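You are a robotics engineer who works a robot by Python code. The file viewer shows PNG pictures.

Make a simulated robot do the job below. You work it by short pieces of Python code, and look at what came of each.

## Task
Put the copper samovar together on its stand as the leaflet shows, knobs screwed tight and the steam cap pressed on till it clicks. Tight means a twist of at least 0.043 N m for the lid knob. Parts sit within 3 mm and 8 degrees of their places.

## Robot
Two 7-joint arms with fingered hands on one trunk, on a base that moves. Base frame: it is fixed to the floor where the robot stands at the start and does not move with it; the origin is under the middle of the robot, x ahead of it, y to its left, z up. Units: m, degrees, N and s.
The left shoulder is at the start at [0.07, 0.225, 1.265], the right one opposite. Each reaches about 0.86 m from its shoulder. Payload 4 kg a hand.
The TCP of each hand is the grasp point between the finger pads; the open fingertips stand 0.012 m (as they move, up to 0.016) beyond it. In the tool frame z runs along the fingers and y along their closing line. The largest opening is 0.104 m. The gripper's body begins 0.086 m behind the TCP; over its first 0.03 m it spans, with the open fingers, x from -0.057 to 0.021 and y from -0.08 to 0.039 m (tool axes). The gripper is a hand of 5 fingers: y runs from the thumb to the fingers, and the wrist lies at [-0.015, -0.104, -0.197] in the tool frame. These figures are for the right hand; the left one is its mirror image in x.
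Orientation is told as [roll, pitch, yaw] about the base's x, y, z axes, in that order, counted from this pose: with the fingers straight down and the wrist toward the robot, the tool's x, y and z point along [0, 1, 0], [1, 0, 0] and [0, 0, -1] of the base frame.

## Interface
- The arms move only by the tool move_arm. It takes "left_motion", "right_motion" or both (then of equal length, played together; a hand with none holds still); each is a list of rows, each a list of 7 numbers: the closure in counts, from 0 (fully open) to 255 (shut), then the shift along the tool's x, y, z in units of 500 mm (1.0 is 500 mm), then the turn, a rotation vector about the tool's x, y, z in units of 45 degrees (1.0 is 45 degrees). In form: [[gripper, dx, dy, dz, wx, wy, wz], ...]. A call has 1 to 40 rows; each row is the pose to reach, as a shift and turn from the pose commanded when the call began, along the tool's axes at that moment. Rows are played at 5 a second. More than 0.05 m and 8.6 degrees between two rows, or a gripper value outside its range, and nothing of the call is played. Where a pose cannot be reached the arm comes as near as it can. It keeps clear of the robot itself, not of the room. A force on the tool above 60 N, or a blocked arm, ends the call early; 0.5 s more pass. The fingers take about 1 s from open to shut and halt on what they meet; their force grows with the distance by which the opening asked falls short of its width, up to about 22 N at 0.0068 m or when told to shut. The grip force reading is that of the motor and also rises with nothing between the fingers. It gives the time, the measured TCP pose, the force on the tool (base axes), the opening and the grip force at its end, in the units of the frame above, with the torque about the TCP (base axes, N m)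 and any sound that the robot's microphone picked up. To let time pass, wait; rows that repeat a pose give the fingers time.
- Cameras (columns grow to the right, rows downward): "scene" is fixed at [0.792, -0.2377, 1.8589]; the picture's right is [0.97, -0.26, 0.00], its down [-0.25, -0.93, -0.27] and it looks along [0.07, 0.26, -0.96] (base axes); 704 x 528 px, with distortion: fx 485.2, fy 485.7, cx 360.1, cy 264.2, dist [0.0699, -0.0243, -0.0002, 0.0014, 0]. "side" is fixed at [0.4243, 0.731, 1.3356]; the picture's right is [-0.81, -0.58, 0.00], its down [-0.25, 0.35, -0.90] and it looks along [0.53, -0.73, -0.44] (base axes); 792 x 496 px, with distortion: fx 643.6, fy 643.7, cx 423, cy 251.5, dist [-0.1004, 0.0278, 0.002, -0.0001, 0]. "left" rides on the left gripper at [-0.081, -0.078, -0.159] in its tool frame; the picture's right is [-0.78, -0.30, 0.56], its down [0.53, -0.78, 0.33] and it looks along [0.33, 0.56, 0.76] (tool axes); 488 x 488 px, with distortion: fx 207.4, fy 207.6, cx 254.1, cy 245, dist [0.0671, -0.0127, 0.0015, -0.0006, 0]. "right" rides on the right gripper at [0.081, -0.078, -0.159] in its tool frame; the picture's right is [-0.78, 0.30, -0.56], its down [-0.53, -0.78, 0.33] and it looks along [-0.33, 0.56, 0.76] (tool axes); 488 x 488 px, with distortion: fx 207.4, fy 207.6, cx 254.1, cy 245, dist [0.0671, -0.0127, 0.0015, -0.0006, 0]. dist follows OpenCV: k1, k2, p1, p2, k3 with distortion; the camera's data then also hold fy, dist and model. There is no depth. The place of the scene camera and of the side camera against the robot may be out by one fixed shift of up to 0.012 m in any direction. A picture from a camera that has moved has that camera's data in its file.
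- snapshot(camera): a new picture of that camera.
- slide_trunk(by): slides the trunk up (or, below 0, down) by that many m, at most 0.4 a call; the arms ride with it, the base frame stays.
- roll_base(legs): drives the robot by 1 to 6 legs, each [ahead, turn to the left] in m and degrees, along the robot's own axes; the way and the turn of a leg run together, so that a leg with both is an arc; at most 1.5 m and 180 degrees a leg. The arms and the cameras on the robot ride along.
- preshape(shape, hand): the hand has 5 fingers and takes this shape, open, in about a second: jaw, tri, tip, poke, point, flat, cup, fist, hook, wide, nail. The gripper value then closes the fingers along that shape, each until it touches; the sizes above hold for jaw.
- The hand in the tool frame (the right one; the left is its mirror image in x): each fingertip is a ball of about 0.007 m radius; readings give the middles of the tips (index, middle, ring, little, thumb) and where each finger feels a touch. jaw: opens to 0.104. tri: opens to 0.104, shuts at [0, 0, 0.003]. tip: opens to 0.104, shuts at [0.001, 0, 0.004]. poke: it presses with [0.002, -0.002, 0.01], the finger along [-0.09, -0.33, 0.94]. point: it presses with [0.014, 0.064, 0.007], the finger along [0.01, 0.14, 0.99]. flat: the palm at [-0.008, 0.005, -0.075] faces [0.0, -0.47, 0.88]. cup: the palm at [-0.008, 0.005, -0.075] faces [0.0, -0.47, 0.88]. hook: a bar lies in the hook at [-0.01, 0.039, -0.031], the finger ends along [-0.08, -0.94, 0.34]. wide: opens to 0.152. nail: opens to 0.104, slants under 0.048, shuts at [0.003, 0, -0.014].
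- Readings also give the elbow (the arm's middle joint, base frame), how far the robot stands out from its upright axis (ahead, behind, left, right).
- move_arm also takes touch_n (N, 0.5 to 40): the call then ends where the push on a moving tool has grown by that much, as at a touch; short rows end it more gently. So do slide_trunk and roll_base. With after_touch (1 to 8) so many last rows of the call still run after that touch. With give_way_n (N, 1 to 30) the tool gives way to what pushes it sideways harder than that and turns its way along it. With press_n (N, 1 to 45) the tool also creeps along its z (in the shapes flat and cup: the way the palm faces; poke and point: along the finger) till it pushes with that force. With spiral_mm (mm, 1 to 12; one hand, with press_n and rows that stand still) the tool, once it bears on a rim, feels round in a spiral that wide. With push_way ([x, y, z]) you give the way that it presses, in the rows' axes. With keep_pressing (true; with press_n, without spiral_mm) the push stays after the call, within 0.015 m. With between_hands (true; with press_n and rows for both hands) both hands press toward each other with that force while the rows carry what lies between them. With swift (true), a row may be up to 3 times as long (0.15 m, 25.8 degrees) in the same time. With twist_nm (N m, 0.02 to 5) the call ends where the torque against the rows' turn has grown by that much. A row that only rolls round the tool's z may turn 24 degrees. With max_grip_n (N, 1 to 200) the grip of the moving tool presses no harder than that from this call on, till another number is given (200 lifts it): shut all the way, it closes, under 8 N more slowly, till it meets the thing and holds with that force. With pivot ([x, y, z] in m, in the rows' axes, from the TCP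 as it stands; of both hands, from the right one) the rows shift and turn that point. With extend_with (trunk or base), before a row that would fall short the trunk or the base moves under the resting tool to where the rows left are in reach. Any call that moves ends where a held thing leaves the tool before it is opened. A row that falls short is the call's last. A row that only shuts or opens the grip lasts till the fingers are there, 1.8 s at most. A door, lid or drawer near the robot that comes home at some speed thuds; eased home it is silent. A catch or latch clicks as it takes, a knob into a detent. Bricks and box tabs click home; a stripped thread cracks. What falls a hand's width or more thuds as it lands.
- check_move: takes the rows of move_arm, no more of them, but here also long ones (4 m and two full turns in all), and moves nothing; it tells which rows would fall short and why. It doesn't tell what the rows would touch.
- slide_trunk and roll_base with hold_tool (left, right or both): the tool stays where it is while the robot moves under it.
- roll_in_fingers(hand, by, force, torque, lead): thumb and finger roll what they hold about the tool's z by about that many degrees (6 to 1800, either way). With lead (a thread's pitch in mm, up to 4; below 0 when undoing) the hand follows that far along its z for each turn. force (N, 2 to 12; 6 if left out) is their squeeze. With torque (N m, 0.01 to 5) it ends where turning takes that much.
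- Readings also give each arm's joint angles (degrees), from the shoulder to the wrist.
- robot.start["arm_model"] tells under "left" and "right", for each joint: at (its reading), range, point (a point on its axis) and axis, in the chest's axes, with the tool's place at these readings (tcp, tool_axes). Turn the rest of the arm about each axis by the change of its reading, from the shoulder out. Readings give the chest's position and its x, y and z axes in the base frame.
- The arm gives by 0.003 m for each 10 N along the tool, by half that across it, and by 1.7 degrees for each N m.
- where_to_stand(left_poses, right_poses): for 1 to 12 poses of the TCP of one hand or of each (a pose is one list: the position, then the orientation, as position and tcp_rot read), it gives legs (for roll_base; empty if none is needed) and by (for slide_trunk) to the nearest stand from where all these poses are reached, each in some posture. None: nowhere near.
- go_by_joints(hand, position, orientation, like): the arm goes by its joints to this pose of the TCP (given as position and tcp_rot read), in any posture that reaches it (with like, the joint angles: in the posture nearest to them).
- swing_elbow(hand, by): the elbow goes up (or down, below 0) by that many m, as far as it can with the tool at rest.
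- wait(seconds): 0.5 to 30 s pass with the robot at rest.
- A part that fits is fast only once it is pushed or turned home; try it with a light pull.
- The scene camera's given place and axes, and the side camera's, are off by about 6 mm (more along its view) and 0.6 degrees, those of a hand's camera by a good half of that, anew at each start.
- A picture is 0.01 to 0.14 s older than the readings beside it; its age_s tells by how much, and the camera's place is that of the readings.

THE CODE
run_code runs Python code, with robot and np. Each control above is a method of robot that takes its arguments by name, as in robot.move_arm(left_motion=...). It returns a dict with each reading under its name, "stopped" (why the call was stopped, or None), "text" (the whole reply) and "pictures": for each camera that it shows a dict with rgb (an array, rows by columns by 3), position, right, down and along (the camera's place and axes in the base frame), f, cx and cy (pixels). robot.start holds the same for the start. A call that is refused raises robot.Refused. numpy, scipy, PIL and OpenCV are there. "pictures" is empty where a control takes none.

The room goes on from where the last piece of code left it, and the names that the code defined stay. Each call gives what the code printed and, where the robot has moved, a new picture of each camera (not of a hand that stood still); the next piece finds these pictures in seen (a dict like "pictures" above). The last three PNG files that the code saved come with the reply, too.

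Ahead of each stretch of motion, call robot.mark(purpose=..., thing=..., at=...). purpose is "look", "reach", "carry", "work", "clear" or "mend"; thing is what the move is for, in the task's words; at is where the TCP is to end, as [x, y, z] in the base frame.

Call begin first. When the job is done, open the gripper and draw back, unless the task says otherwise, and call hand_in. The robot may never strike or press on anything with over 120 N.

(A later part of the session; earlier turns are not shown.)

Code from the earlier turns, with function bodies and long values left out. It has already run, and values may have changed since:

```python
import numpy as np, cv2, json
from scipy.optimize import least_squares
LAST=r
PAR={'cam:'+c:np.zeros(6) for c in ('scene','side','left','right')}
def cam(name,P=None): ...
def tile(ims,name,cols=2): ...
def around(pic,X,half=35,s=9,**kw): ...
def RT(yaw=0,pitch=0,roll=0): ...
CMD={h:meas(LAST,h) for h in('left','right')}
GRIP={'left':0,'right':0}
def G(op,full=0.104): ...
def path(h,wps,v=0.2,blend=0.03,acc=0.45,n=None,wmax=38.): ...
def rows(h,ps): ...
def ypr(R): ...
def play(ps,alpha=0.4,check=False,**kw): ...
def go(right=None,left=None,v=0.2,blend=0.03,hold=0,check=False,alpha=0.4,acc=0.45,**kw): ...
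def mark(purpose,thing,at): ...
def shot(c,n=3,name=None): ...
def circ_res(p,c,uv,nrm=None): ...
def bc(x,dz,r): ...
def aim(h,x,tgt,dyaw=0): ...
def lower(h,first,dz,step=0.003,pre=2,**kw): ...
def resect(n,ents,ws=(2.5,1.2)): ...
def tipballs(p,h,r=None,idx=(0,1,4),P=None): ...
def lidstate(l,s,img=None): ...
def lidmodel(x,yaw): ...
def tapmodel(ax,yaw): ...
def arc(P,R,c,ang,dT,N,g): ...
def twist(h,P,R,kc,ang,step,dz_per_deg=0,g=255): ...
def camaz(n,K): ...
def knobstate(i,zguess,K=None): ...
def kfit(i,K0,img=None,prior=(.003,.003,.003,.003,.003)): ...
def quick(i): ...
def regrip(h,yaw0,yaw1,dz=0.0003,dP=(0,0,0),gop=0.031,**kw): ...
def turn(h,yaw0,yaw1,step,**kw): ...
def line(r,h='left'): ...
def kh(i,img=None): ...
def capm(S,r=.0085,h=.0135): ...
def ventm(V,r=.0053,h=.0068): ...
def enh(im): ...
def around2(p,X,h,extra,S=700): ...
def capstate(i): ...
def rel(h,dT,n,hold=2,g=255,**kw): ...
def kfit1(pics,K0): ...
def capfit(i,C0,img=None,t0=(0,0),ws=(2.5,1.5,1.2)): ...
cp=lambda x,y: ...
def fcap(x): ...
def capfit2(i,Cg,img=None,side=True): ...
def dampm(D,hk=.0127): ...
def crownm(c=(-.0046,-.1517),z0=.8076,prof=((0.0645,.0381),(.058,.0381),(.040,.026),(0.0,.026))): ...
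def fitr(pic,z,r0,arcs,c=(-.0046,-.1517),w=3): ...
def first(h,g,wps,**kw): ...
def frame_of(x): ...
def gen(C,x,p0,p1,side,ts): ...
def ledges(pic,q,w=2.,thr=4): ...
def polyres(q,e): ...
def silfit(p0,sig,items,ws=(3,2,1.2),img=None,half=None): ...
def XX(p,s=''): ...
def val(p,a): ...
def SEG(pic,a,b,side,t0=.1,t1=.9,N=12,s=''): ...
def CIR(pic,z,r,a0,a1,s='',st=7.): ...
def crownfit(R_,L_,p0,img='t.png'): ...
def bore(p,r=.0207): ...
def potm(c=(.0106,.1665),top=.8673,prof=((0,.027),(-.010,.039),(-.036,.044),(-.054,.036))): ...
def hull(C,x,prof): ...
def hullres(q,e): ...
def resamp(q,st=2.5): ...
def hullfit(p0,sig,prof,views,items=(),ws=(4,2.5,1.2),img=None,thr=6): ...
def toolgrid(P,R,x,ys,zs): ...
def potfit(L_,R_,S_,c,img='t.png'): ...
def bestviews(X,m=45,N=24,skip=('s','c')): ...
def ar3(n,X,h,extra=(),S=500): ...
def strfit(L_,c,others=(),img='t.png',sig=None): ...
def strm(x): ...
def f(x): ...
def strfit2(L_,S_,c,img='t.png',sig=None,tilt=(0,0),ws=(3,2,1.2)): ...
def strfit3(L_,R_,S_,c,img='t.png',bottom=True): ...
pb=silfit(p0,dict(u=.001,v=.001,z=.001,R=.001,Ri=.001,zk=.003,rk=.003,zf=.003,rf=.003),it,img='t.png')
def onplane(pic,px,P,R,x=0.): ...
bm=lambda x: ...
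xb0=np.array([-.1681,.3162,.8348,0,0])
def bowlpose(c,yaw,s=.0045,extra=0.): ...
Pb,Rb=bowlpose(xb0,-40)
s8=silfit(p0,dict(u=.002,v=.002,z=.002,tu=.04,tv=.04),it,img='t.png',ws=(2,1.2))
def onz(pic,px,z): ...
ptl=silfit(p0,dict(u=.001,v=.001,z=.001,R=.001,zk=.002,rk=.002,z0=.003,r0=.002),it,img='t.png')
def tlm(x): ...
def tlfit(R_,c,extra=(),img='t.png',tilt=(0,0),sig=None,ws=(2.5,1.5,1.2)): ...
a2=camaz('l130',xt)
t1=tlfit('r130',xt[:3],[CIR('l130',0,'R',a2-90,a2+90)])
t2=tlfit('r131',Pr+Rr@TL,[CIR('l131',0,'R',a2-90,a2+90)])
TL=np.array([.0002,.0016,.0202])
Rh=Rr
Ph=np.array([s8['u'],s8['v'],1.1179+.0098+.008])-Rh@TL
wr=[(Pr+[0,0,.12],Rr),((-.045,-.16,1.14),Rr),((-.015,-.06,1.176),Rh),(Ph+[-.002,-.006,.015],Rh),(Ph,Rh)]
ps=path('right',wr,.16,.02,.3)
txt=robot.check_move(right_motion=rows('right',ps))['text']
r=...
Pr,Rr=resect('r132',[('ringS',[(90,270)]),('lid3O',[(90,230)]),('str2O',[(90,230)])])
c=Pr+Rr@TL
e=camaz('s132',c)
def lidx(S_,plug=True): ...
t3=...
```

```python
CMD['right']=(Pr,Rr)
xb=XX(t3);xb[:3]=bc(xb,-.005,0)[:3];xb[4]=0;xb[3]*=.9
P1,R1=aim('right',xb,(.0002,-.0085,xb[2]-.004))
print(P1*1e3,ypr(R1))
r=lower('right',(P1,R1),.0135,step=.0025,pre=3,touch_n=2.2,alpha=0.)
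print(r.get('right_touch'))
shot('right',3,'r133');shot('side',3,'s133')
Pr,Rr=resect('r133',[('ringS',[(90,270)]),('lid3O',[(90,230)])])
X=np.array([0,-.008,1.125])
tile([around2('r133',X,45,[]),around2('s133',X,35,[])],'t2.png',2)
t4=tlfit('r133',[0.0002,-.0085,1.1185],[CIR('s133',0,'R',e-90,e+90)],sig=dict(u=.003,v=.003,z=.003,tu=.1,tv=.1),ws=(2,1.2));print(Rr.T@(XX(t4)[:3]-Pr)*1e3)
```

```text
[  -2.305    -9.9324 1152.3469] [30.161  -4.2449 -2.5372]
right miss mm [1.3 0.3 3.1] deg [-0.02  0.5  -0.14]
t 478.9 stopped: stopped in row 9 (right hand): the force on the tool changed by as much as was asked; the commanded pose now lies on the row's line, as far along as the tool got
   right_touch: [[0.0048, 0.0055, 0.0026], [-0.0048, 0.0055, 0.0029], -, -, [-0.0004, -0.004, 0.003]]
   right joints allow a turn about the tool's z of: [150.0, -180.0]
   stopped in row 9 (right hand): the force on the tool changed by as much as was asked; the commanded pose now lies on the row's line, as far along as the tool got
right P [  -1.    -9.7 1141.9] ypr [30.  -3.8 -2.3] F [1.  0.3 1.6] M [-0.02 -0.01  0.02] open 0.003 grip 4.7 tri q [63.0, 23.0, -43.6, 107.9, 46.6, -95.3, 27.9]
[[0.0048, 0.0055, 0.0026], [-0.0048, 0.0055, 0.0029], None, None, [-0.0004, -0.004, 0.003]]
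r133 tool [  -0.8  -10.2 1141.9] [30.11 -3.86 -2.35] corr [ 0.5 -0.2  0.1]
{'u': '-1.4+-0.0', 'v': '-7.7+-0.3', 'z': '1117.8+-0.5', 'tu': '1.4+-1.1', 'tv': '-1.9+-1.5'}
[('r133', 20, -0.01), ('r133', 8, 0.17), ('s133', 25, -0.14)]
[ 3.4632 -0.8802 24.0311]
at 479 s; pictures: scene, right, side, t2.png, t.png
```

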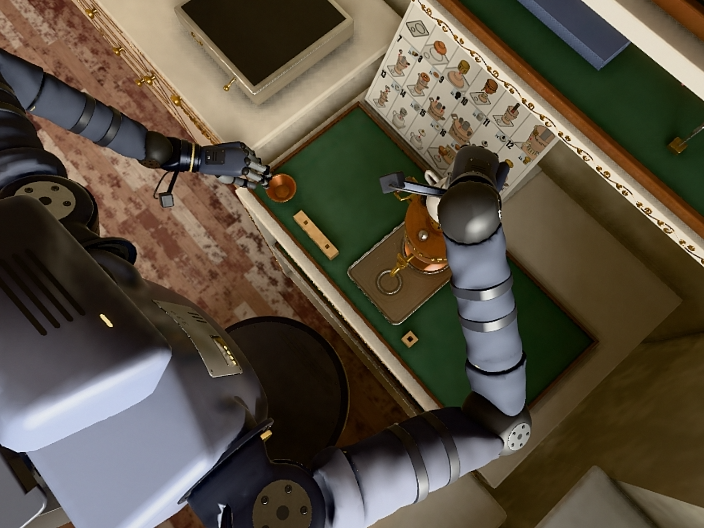

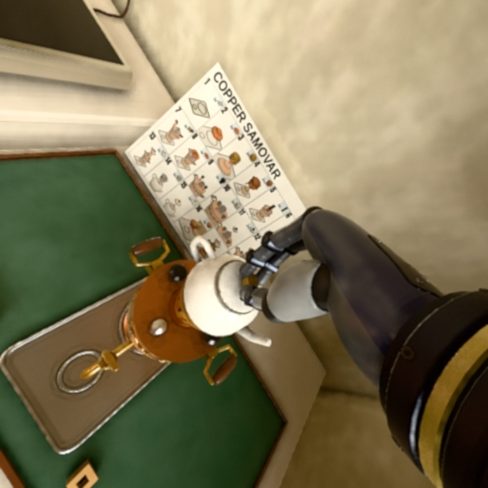

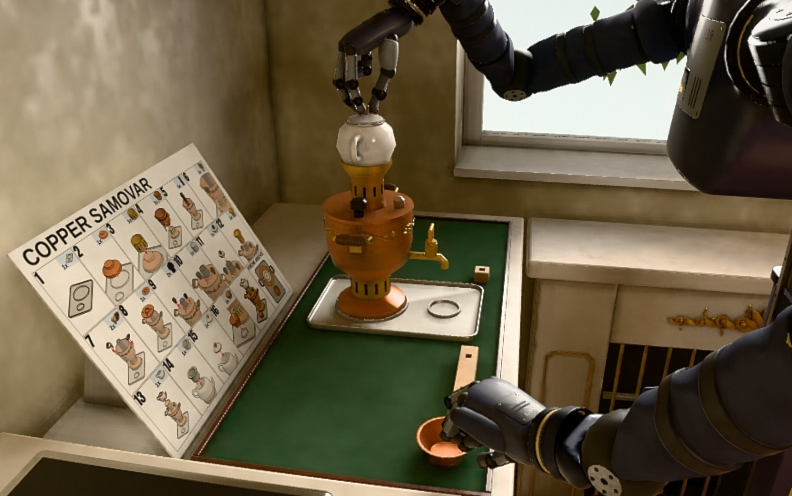

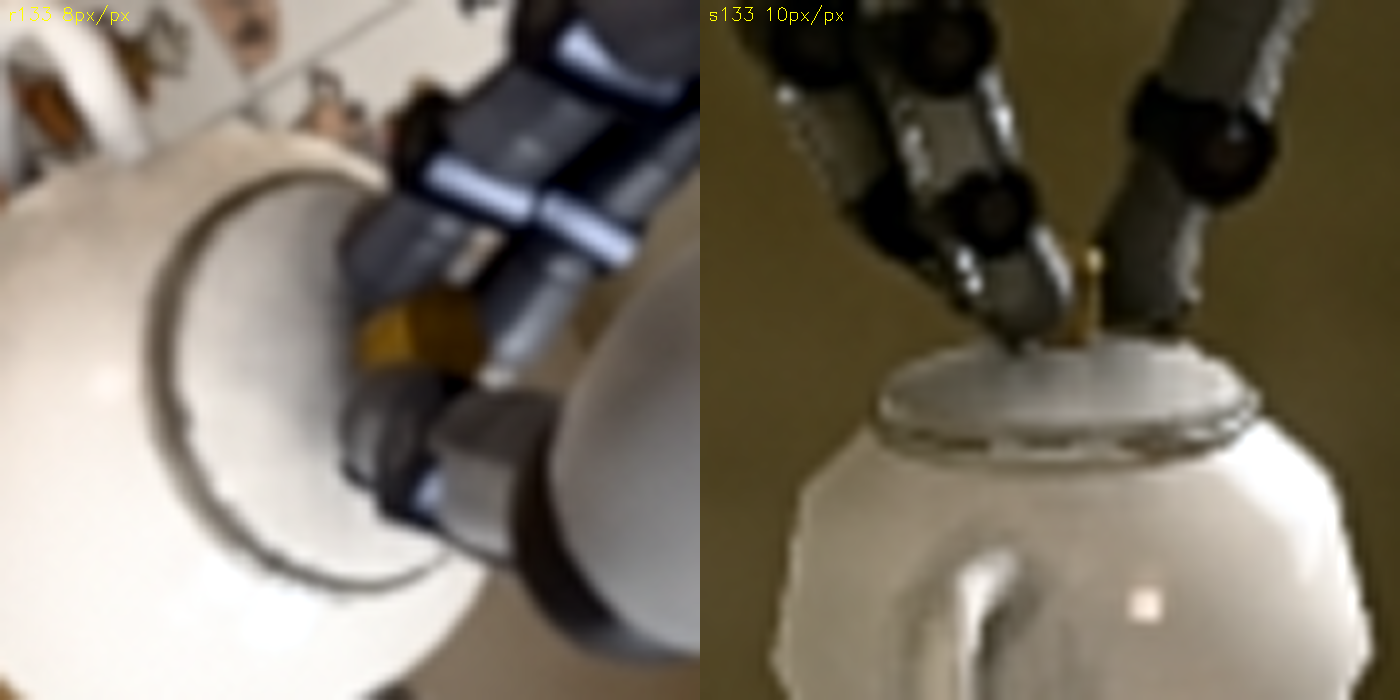

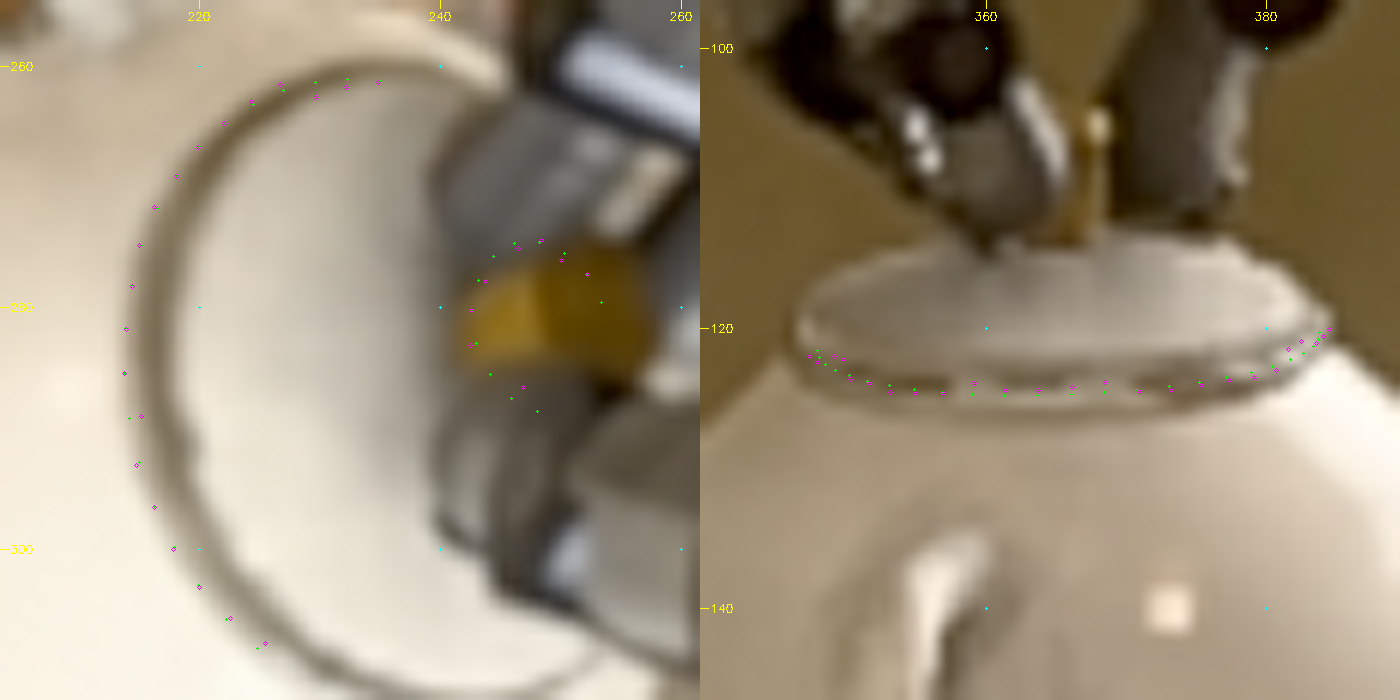

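```python
CMD['right']=(Pr,Rr)
Pp=np.array([-.10,-.245,1.04])
mark('clear','teapot lid',Pp)
P,R=CMD['right']
ps=[(P+[0,0,.0005],R,G(.028))]
GRIP['right']=G(.028)
ps+=path('right',[(P+[0,0,.028],R,G(.03)),((-.04,-.13,1.165),RT(42),G(.04)),(Pp,RT(65),G(.06))],v=.18,blend=.018)
r=play({'right':ps},0.,max_grip_n=200)
shot('right',3,'r134');shot('side',3,'s134');shot('scene',3,'c134')
Pr,Rr=resect('r134',['ringS',('lid3O',[(170,300)]),('ringB',[(170,280)])])
p0=dict(ptl);p0.update(u=.0002,v=-.0085,z=1.1205,tu=0,tv=0,up=s8['u'],vp=s8['v'],zp=s8['z'],Rs=.0283)
b=camaz('r134',XX(p0))
it=[CIR('c134',0,'R',0,355),CIR('c134','zk','rk',0,355,st=20),CIR('r134','zk','rk',b+90,b+270,st=20),CIR('s134','zk','rk',e+90,e+270,st=20)]
it+=[SEG(n,('zk','rk'),('z0','r0'),sd,.2,.8,N=5) for sd in(1,-1) for n in('r134','s134')]
t5=silfit(p0,dict(u=.002,v=.002,z=.002,tu=.05,tv=.05),it,ws=(1.5,1.))
X=np.array([0,-.008,1.12])
tile([around2(n,X,h,tlm(XX(t5)) if k else []) for k in (0,1) for n,h in (('r134',34),('s134',26),('c134',22))],'t.png',3)
```

```text
right miss mm [-0.7  2.  -0.3] deg [ 0.36  0.05 -0.4 ]
t 483.0 stopped: None
   right joints allow a turn about the tool's z of: [170.0, -160.0]
right P [-100.7 -243.  1039.7] ypr [64.6 -0.3  0.2] F [-0.  -0.5 -0.1] M [ 0.01 -0.    0.  ] open 0.0603 grip 0.0 tri q [24.9, 59.4, -12.8, 111.7, 89.6, -82.3, -33.4]
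r134 tool [-101.4 -243.2 1038.4] [64.68 -0.23  0.28] corr [-0.6 -0.1 -0.9]
{'u': '-0.3+-0.2', 'v': '-9.0+-0.2', 'z': '1120.6+-0.2', 'tu': '1.7+-0.9', 'tv': '1.9+-1.0'}
[('c134', 50, 0.02), ('c134', 17, 0.04), ('r134', 9, 0.04), ('s134', 8, -0.72), ('r134', 5, -0.57), ('s134', 5, -0.16), ('r134', 4, -0.18), ('s134', 5, -0.35)]
at 483 s; pictures: scene, right, side
```

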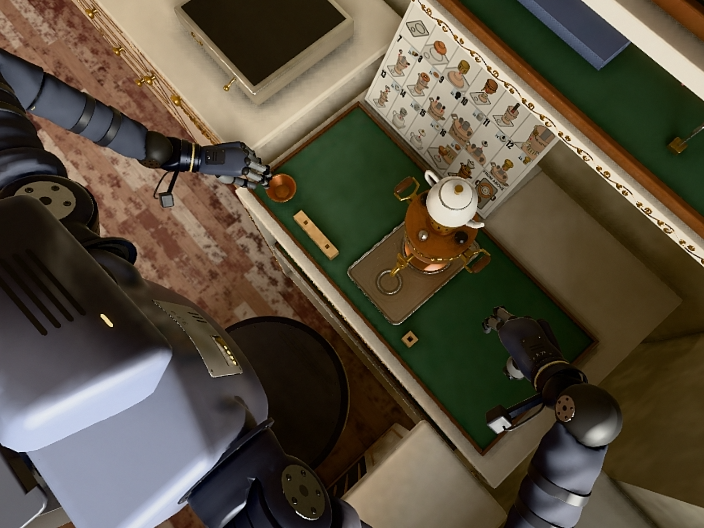

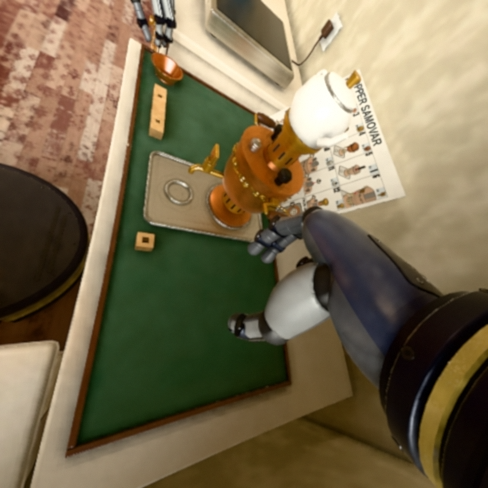

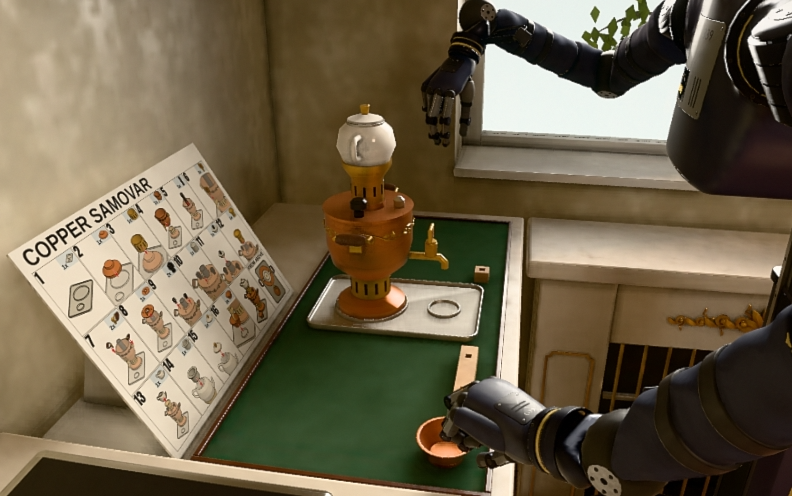

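View /workdir/runs/start0/t.png

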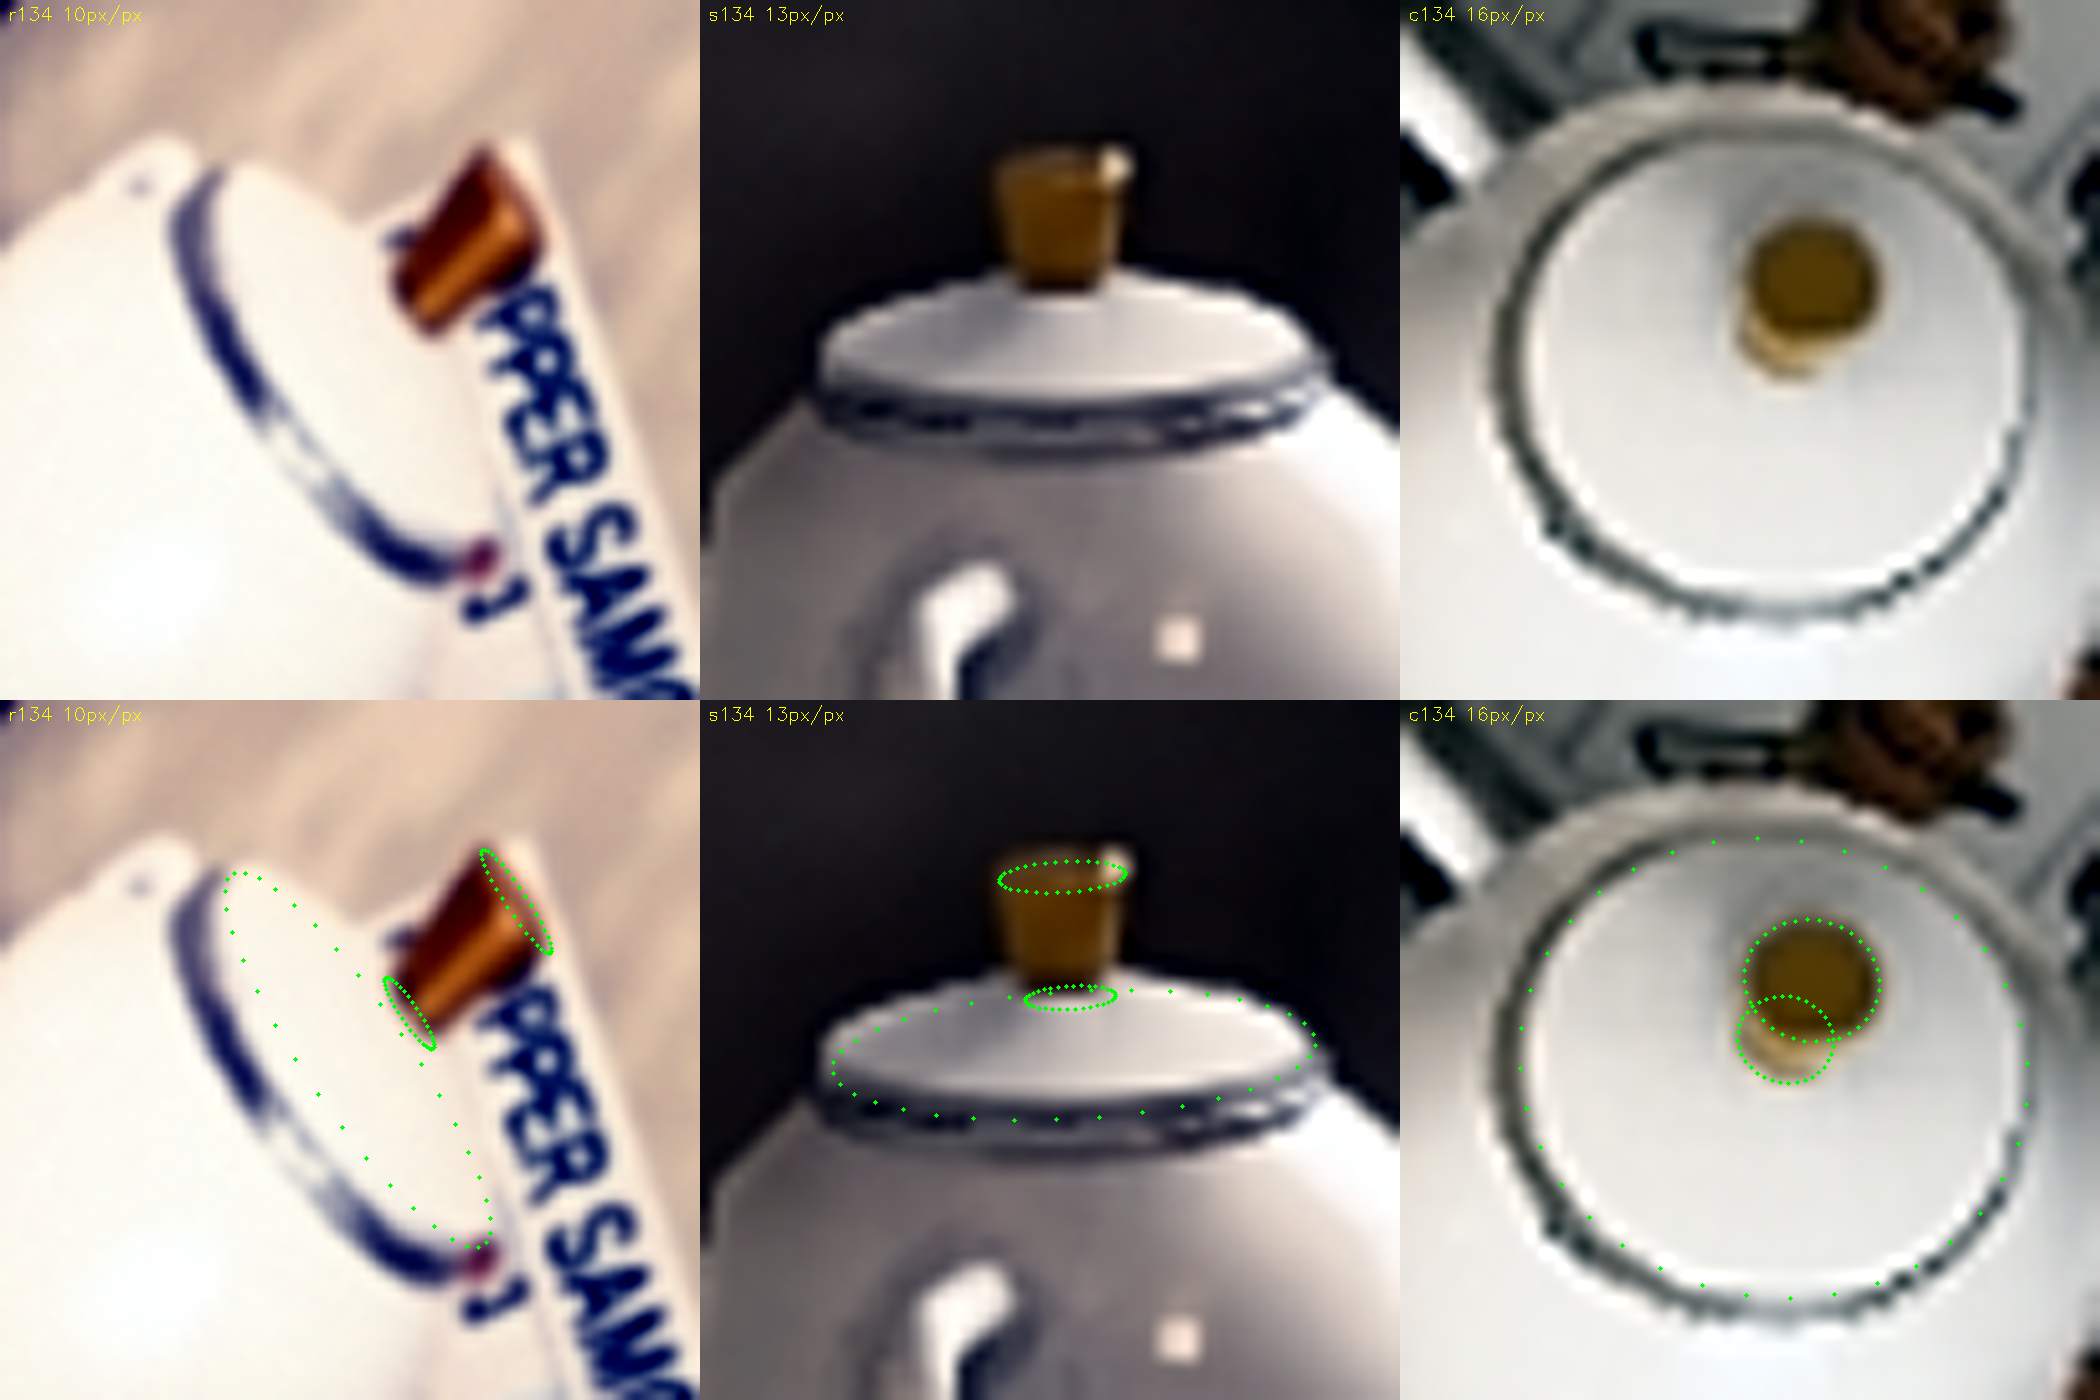

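```python
shot('left',3,'l135')
Pl,Rl=resect('l135',[('bowlO',[(170,400)]),'ringS',('ringB',[(100,200)])])
CMD['left']=(Pl,Rl)
Pb2=Pb+Rb@[0,.0009,0]
mark('reach','drip bowl',Pb2)
r=go(left=[(Pb2-.018*Rb[:,2],Rb,G(.020)),(Pb2,Rb,G(.016))],v=.06,blend=.006,alpha=0.)
shot('left',3,'l136');shot('side',3,'s136');shot('right',3,'r136')
Pl,Rl=resect('l136',[('bowlO',[(190,330)]),'ringS',('ringB',[(100,200)])])
print(Rb.T@(Pl-Pb2)*1e3,LAST['left_fingertips'])
tile([around('l136',Pb,55,6.4,extra=bm(xb0)[:2]+tipballs('l136','left',P=(Pl,Rl))),around('s136',Pb,50,7,extra=bm(xb0)[:2]+tipballs('s136','left',P=(Pl,Rl)))],'t.png',2)
```

```text
l135 tool [-203.3  346.5  855.9] [-40.11 -28.34   0.02] corr [-0.8  0.1 -1. ]
left miss mm [1.5 0.3 1.4] deg [-0.  -0.  -0.1]
t 484.3 stopped: None
   left joints allow a turn about the tool's z of: [240.0, -80.0]
left P [-190.   336.1  832.7] ypr [-40.1 -28.4   0. ] F [ 0.8  0.3 -1.4] M [-0.03  0.04 -0.02] open 0.0168 grip 0.0 tri q [58.1, 79.1, -122.7, 107.8, 70.2, 32.0, -12.7]
l136 tool [-191.3  335.4  831.3] [-40.15 -28.43  -0.02] corr [-0.6 -0.4 -0.7]
[-0.2597  0.4158  0.184 ] [[-0.0075, 0.0147, 0.0043], [0.0086, 0.0145, 0.0032], [0.025, -0.0063, -0.0559], [0.0374, -0.0088, -0.0623], [0.0004, -0.0132, 0.0026]]
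at 484 s; pictures: scene, left, side, t.png
```

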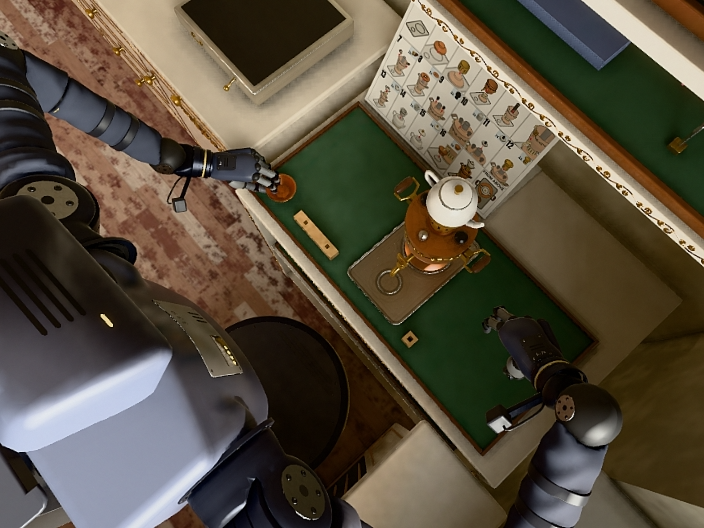

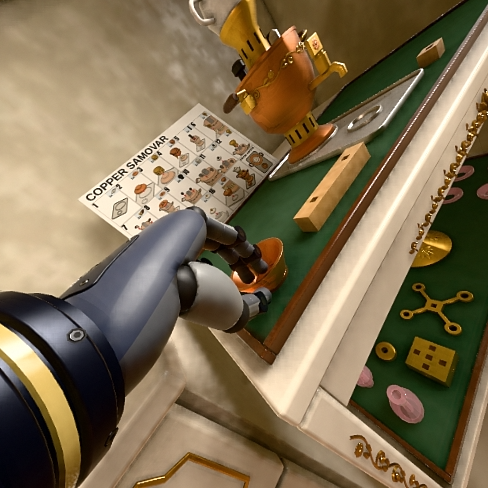

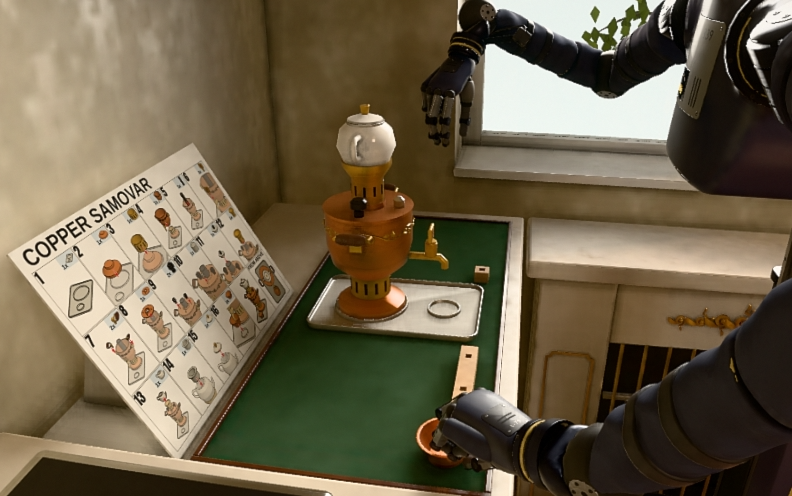

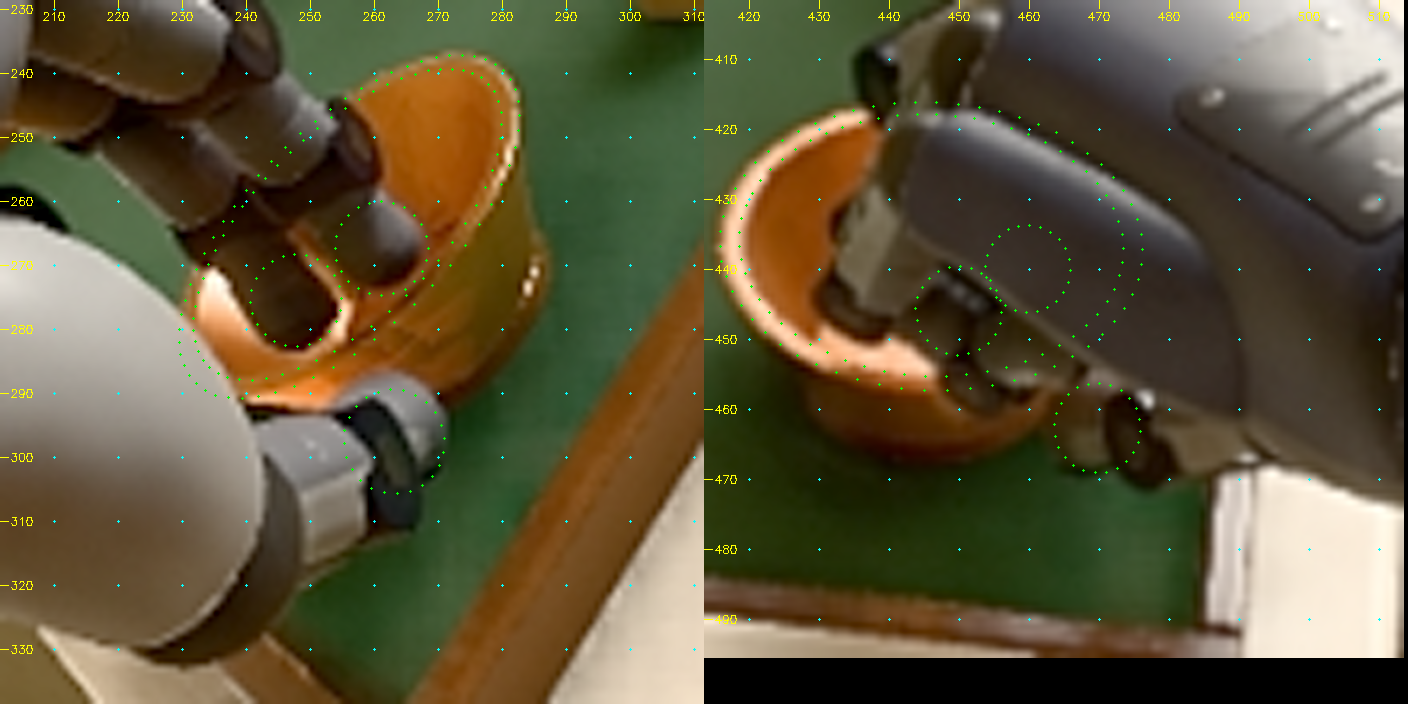

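```python
CMD['left']=(Pl,Rl)
r=play({'left':[(Pl,Rl,255)]*2},0.,max_grip_n=8)
print(r['left_fingertips'],r.get('left_touch'))
shot('left',3,'l137');shot('side',3,'s137');shot('right',3,'r137')
Pl,Rl=resect('l137',['ringS',('ringB',[(100,200)]),('lid3O',[(100,170)])])
def bowlfit(L_,c,yaw,extra=(),img='t.png',tilt=(0,0),ws=(2.5,1.5,1.2),sig=None):
    p0=dict(pb);p0.update(u=c[0],v=c[1],z=c[2],tu=tilt[0],tv=tilt[1],zk=-.0245,rk=.0222,uS=-.121,vS=-.0085,zS=.8125,rS=.0255)
    it=[CIR(L_,0,'R',yaw-75,yaw+10),CIR(L_,0,'Ri',yaw-120,yaw-20),SEG(L_,(0,'R'),('zk','rk'),1,.25,.9,N=8),CIR(L_,'zk','rk',yaw-135,yaw-75,st=10)]+list(extra)
    return silfit(p0,sig or dict(u=.003,v=.003,z=.003,tu=.08,tv=.08,rk=.0005,zk=.0005),it,img=img,ws=ws)
b1=bowlfit('l137',xb0[:3],-40,[CIR('s137',0,'R',-40,70),CIR('s137',0,'Ri',-40,60)]);print(Rl.T@(XX(b1)[:3]-Pl)*1e3)
```

```text
left miss mm [0.8 0.5 1.9] deg [-0.04  0.07  0.11]
t 485.6 stopped: None
   left_mean force: [0.15, -0.26, 0.67]
   left_touch: [[-0.009, -0.0012, 0.0047], [0.013, 0.0034, 0.0056], -, -, [0.0004, -0.0053, 0.0031]]
   right_mean force: [0.06, -0.16, -0.21]
   left joints allow a turn about the tool's z of: [240.0, -80.0]
left P [-190.5  335.8  833.2] ypr [-40.  -28.4  -0.1] F [-0.5 -1.4  1.1] M [-0.02  0.02  0.02] open 0.0001 grip 7.9 tri q [58.1, 79.1, -122.8, 107.8, 70.2, 31.9, -12.7]
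[[-0.0081, 0.0032, 0.0045], [0.0091, 0.0072, 0.0028], [0.0254, -0.0072, -0.0592], [0.0361, -0.0078, -0.0655], [0.0003, -0.0101, 0.0033]] [[-0.009, -0.0012, 0.0047], [0.013, 0.0034, 0.0056], None, None, [0.0004, -0.0053, 0.0031]]
l137 tool [-191.5  335.4  832.4] [-40.1  -28.39  -0.07] corr [-0.4  0.1  0. ]
{'u': '-171.1+-0.4', 'v': '316.5+-0.4', 'z': '836.2+-0.3', 'tu': '-2.6+-0.8', 'tv': '3.4+-0.8', 'rk': '22.0+-0.6', 'zk': '-24.1+-0.8'}
[('l137', 11, -0.24), ('l137', 12, -0.01), ('l137', 8, -0.13), ('l137', 6, 0.04), ('s137', 12, 0.19), ('s137', 11, -0.11)]
[-1.3322 26.3249  9.9141]
at 486 s; pictures: scene, left, side, t.png
```

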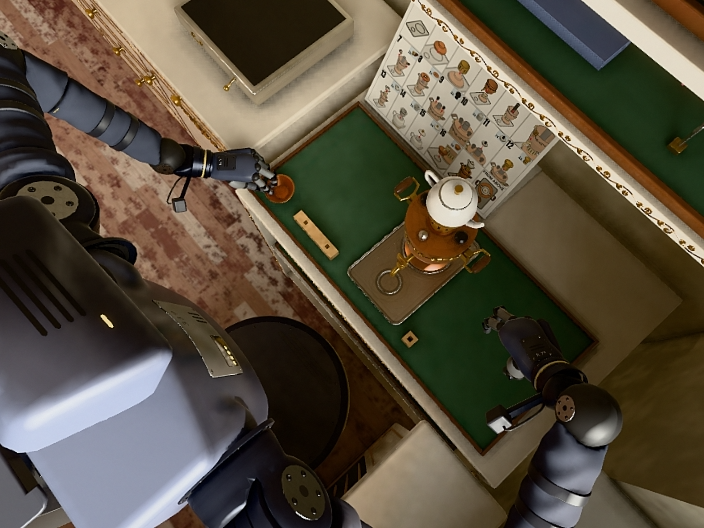

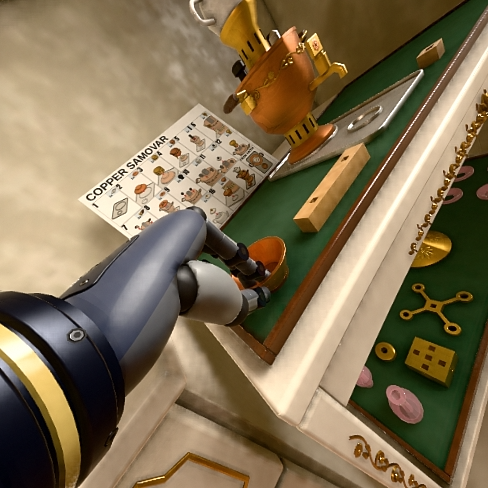

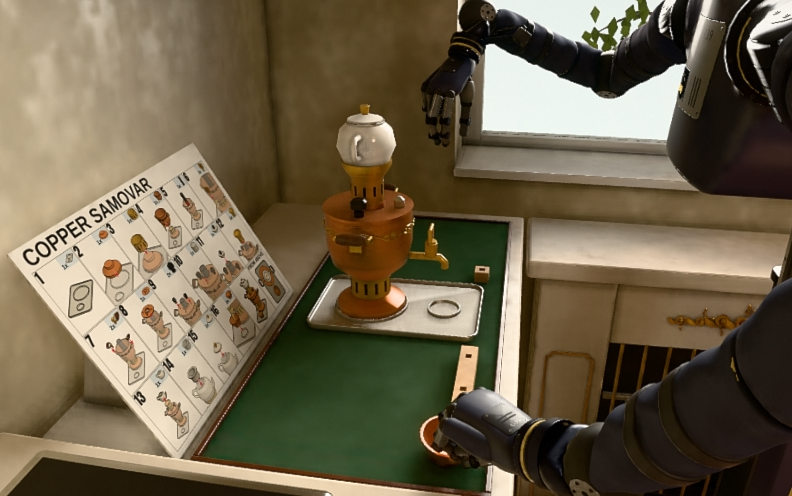

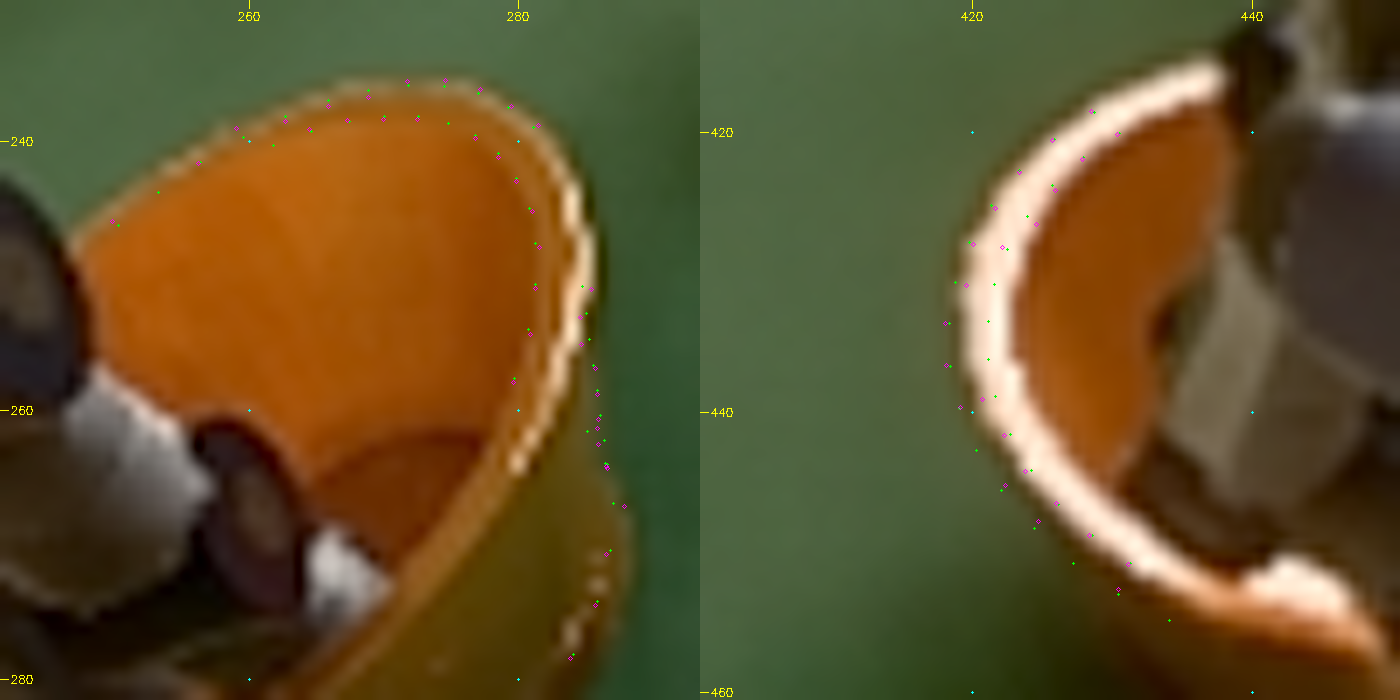

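```python
CMD['left']=(Pl,Rl)
Pq,Rq=bowlpose([-.121,-.0085,.8372],-50)
mark('carry','drip bowl',Pq)
r=go(left=[(Pl+[0,0,.03],Rl)],v=.07,alpha=0.)
print(r['left_fingertips'],r.get('left_touch'))
shot('left',3,'l138');shot('side',3,'s138');shot('right',3,'r138');shot('scene',3,'c138')
Pl,Rl=resect('l138',['ringS',('ringB',[(100,200)]),('lid3O',[(100,170)])])
Pr,Rr=resect('r138',['ringS',('lid3O',[(170,300)]),('ringB',[(170,280)])])
x=XX(b1)+[-.001,0,.030,0,0]
tile([ar3(n,x[:3],h,bm(x)[:2]+bm(x)[3:4],S=600) for n,h in (('l138',45),('s138',45),('r138',28),('c138',25))],'t.png',2)
```

```text
left miss mm [ 0.3  1.9 -1.1] deg [0.11 0.03 0.13]
t 486.7 stopped: None
   left_touch: [[-0.0087, -0.0012, 0.0036], [0.0123, 0.0026, 0.0028], -, -, [-0.0015, -0.0044, 0.004]]
   left joints allow a turn about the tool's z of: [240.0, -80.0]
left P [-191.2  337.4  861.3] ypr [-40.  -28.3   0. ] F [ 0.3  0.6 -1.4] M [-0.   -0.03  0.02] open 0.0001 grip 7.8 tri q [60.7, 84.1, -121.1, 112.8, 67.5, 27.2, -10.4]
[[-0.0081, 0.0032, 0.0045], [0.0091, 0.0072, 0.0028], [0.0253, -0.0063, -0.0645], [0.0367, -0.0068, -0.0704], [0.0003, -0.0101, 0.0033]] [[-0.0087, -0.0012, 0.0036], [0.0123, 0.0026, 0.0028], None, None, [-0.0015, -0.0044, 0.004]]
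l138 tool [-192.3  337.6  861.3] [-40.06 -28.29  -0.02] corr [-1.   0.5  0.3]
r138 tool [-101.  -243.  1038.2] [64.67 -0.19  0.29] corr [-0.6  0.1 -0.8]
at 487 s; pictures: scene, left, side, t.png
```

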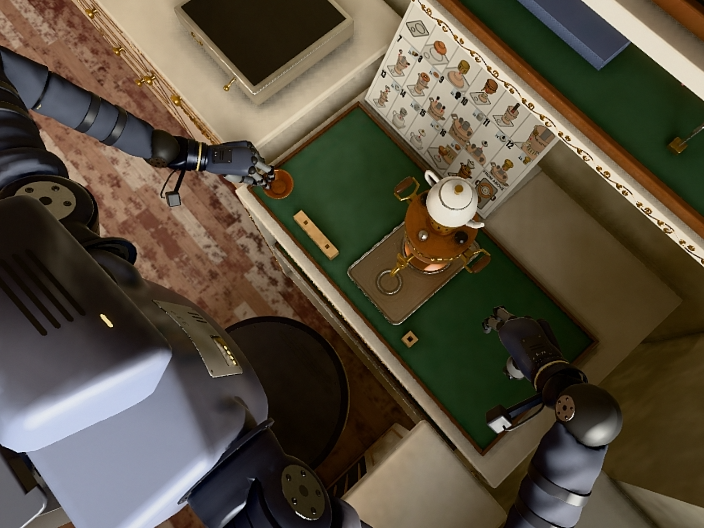

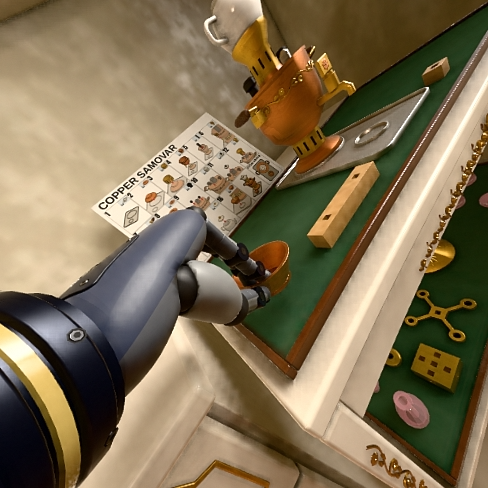

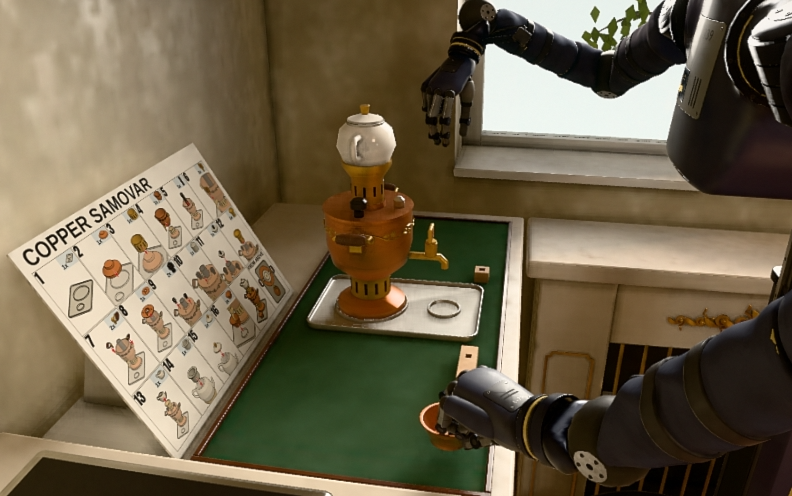

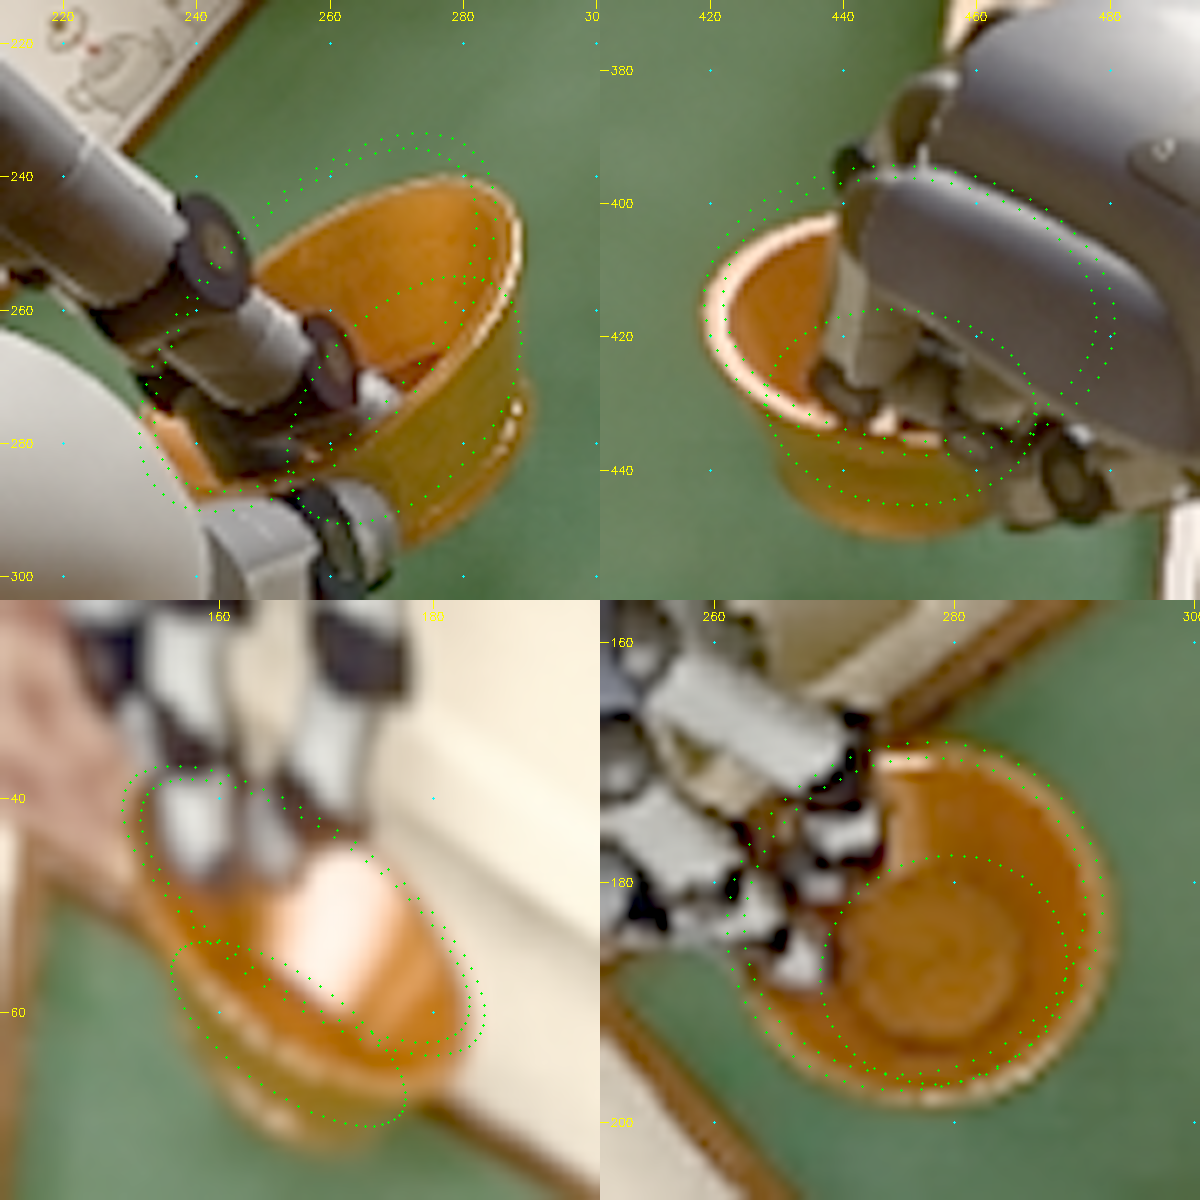

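```python
ptsO={'l138':[(248.5,255.5),(260,246.5),(277,240),(287,245),(288.7,252),(285,262),(272,275)],'s138':[(419,416),(423,406.5),(438,401.5),(425,428),(438,435),(452,436.5)],
 'r138':[(183,60),(180,66.5),(172,68),(160,60.5),(152.5,48)],'c138':[(293.3,183),(279,198.7),(267,193.5),(279,168.5)]}
s=least_squares(lambda x:np.concatenate([circ_res(cam(n),bc(x,0,.0351),np.array(q,float)) for n,q in ptsO.items()]),x,x_scale=[.001]*3+[.02]*2,loss='soft_l1');print(s.x[:3]*1e3,np.degrees(s.x[3:]),s.fun.round(1))
ex_=[CIR('s138',0,'R',-30,100),CIR('s138',0,'Ri',-30,60),CIR('c138',0,'R',-150,60),CIR('r138',0,'R',-140,10),CIR('s138','zk','rk',50,120)]
b2=bowlfit('l138',s.x[:3],-40,ex_,tilt=s.x[3:],ws=(2,1.2),sig=dict(u=.003,v=.003,z=.003,tu=.08,tv=.08,rk=.001,zk=.002));print(Rl.T@(XX(b2)[:3]-Pl)*1e3)
```

```text
[-171.3201  316.1599  861.431 ] [-0.7253 -6.3695] [ 1.2  0.5 -0.1  1.2  0.  -0.6  0.3  0.3 -1.7 -0.7  0.4 -0.2  0.1  1.1  1.9 -0.4 -0.6  0.6 -0.  -0.1  1.2 -0.1]
{'u': '-172.4+-0.2', 'v': '316.0+-0.3', 'z': '861.6+-0.2', 'tu': '-1.9+-0.6', 'tv': '-6.3+-0.4', 'rk': '21.6+-0.7', 'zk': '-24.3+-0.7'}
[('l138', 12, 0.04), ('l138', 14, -0.35), ('l138', 5, -0.88), ('l138', 6, -0.11), ('s138', 18, -0.09), ('s138', 12, 0.21), ('c138', 30, -0.03), ('r138', 20, 0.11), ('s138', 7, -0.08)]
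[-3.7722 25.8475 13.4915]
at 487 s; pictures: t.png
```

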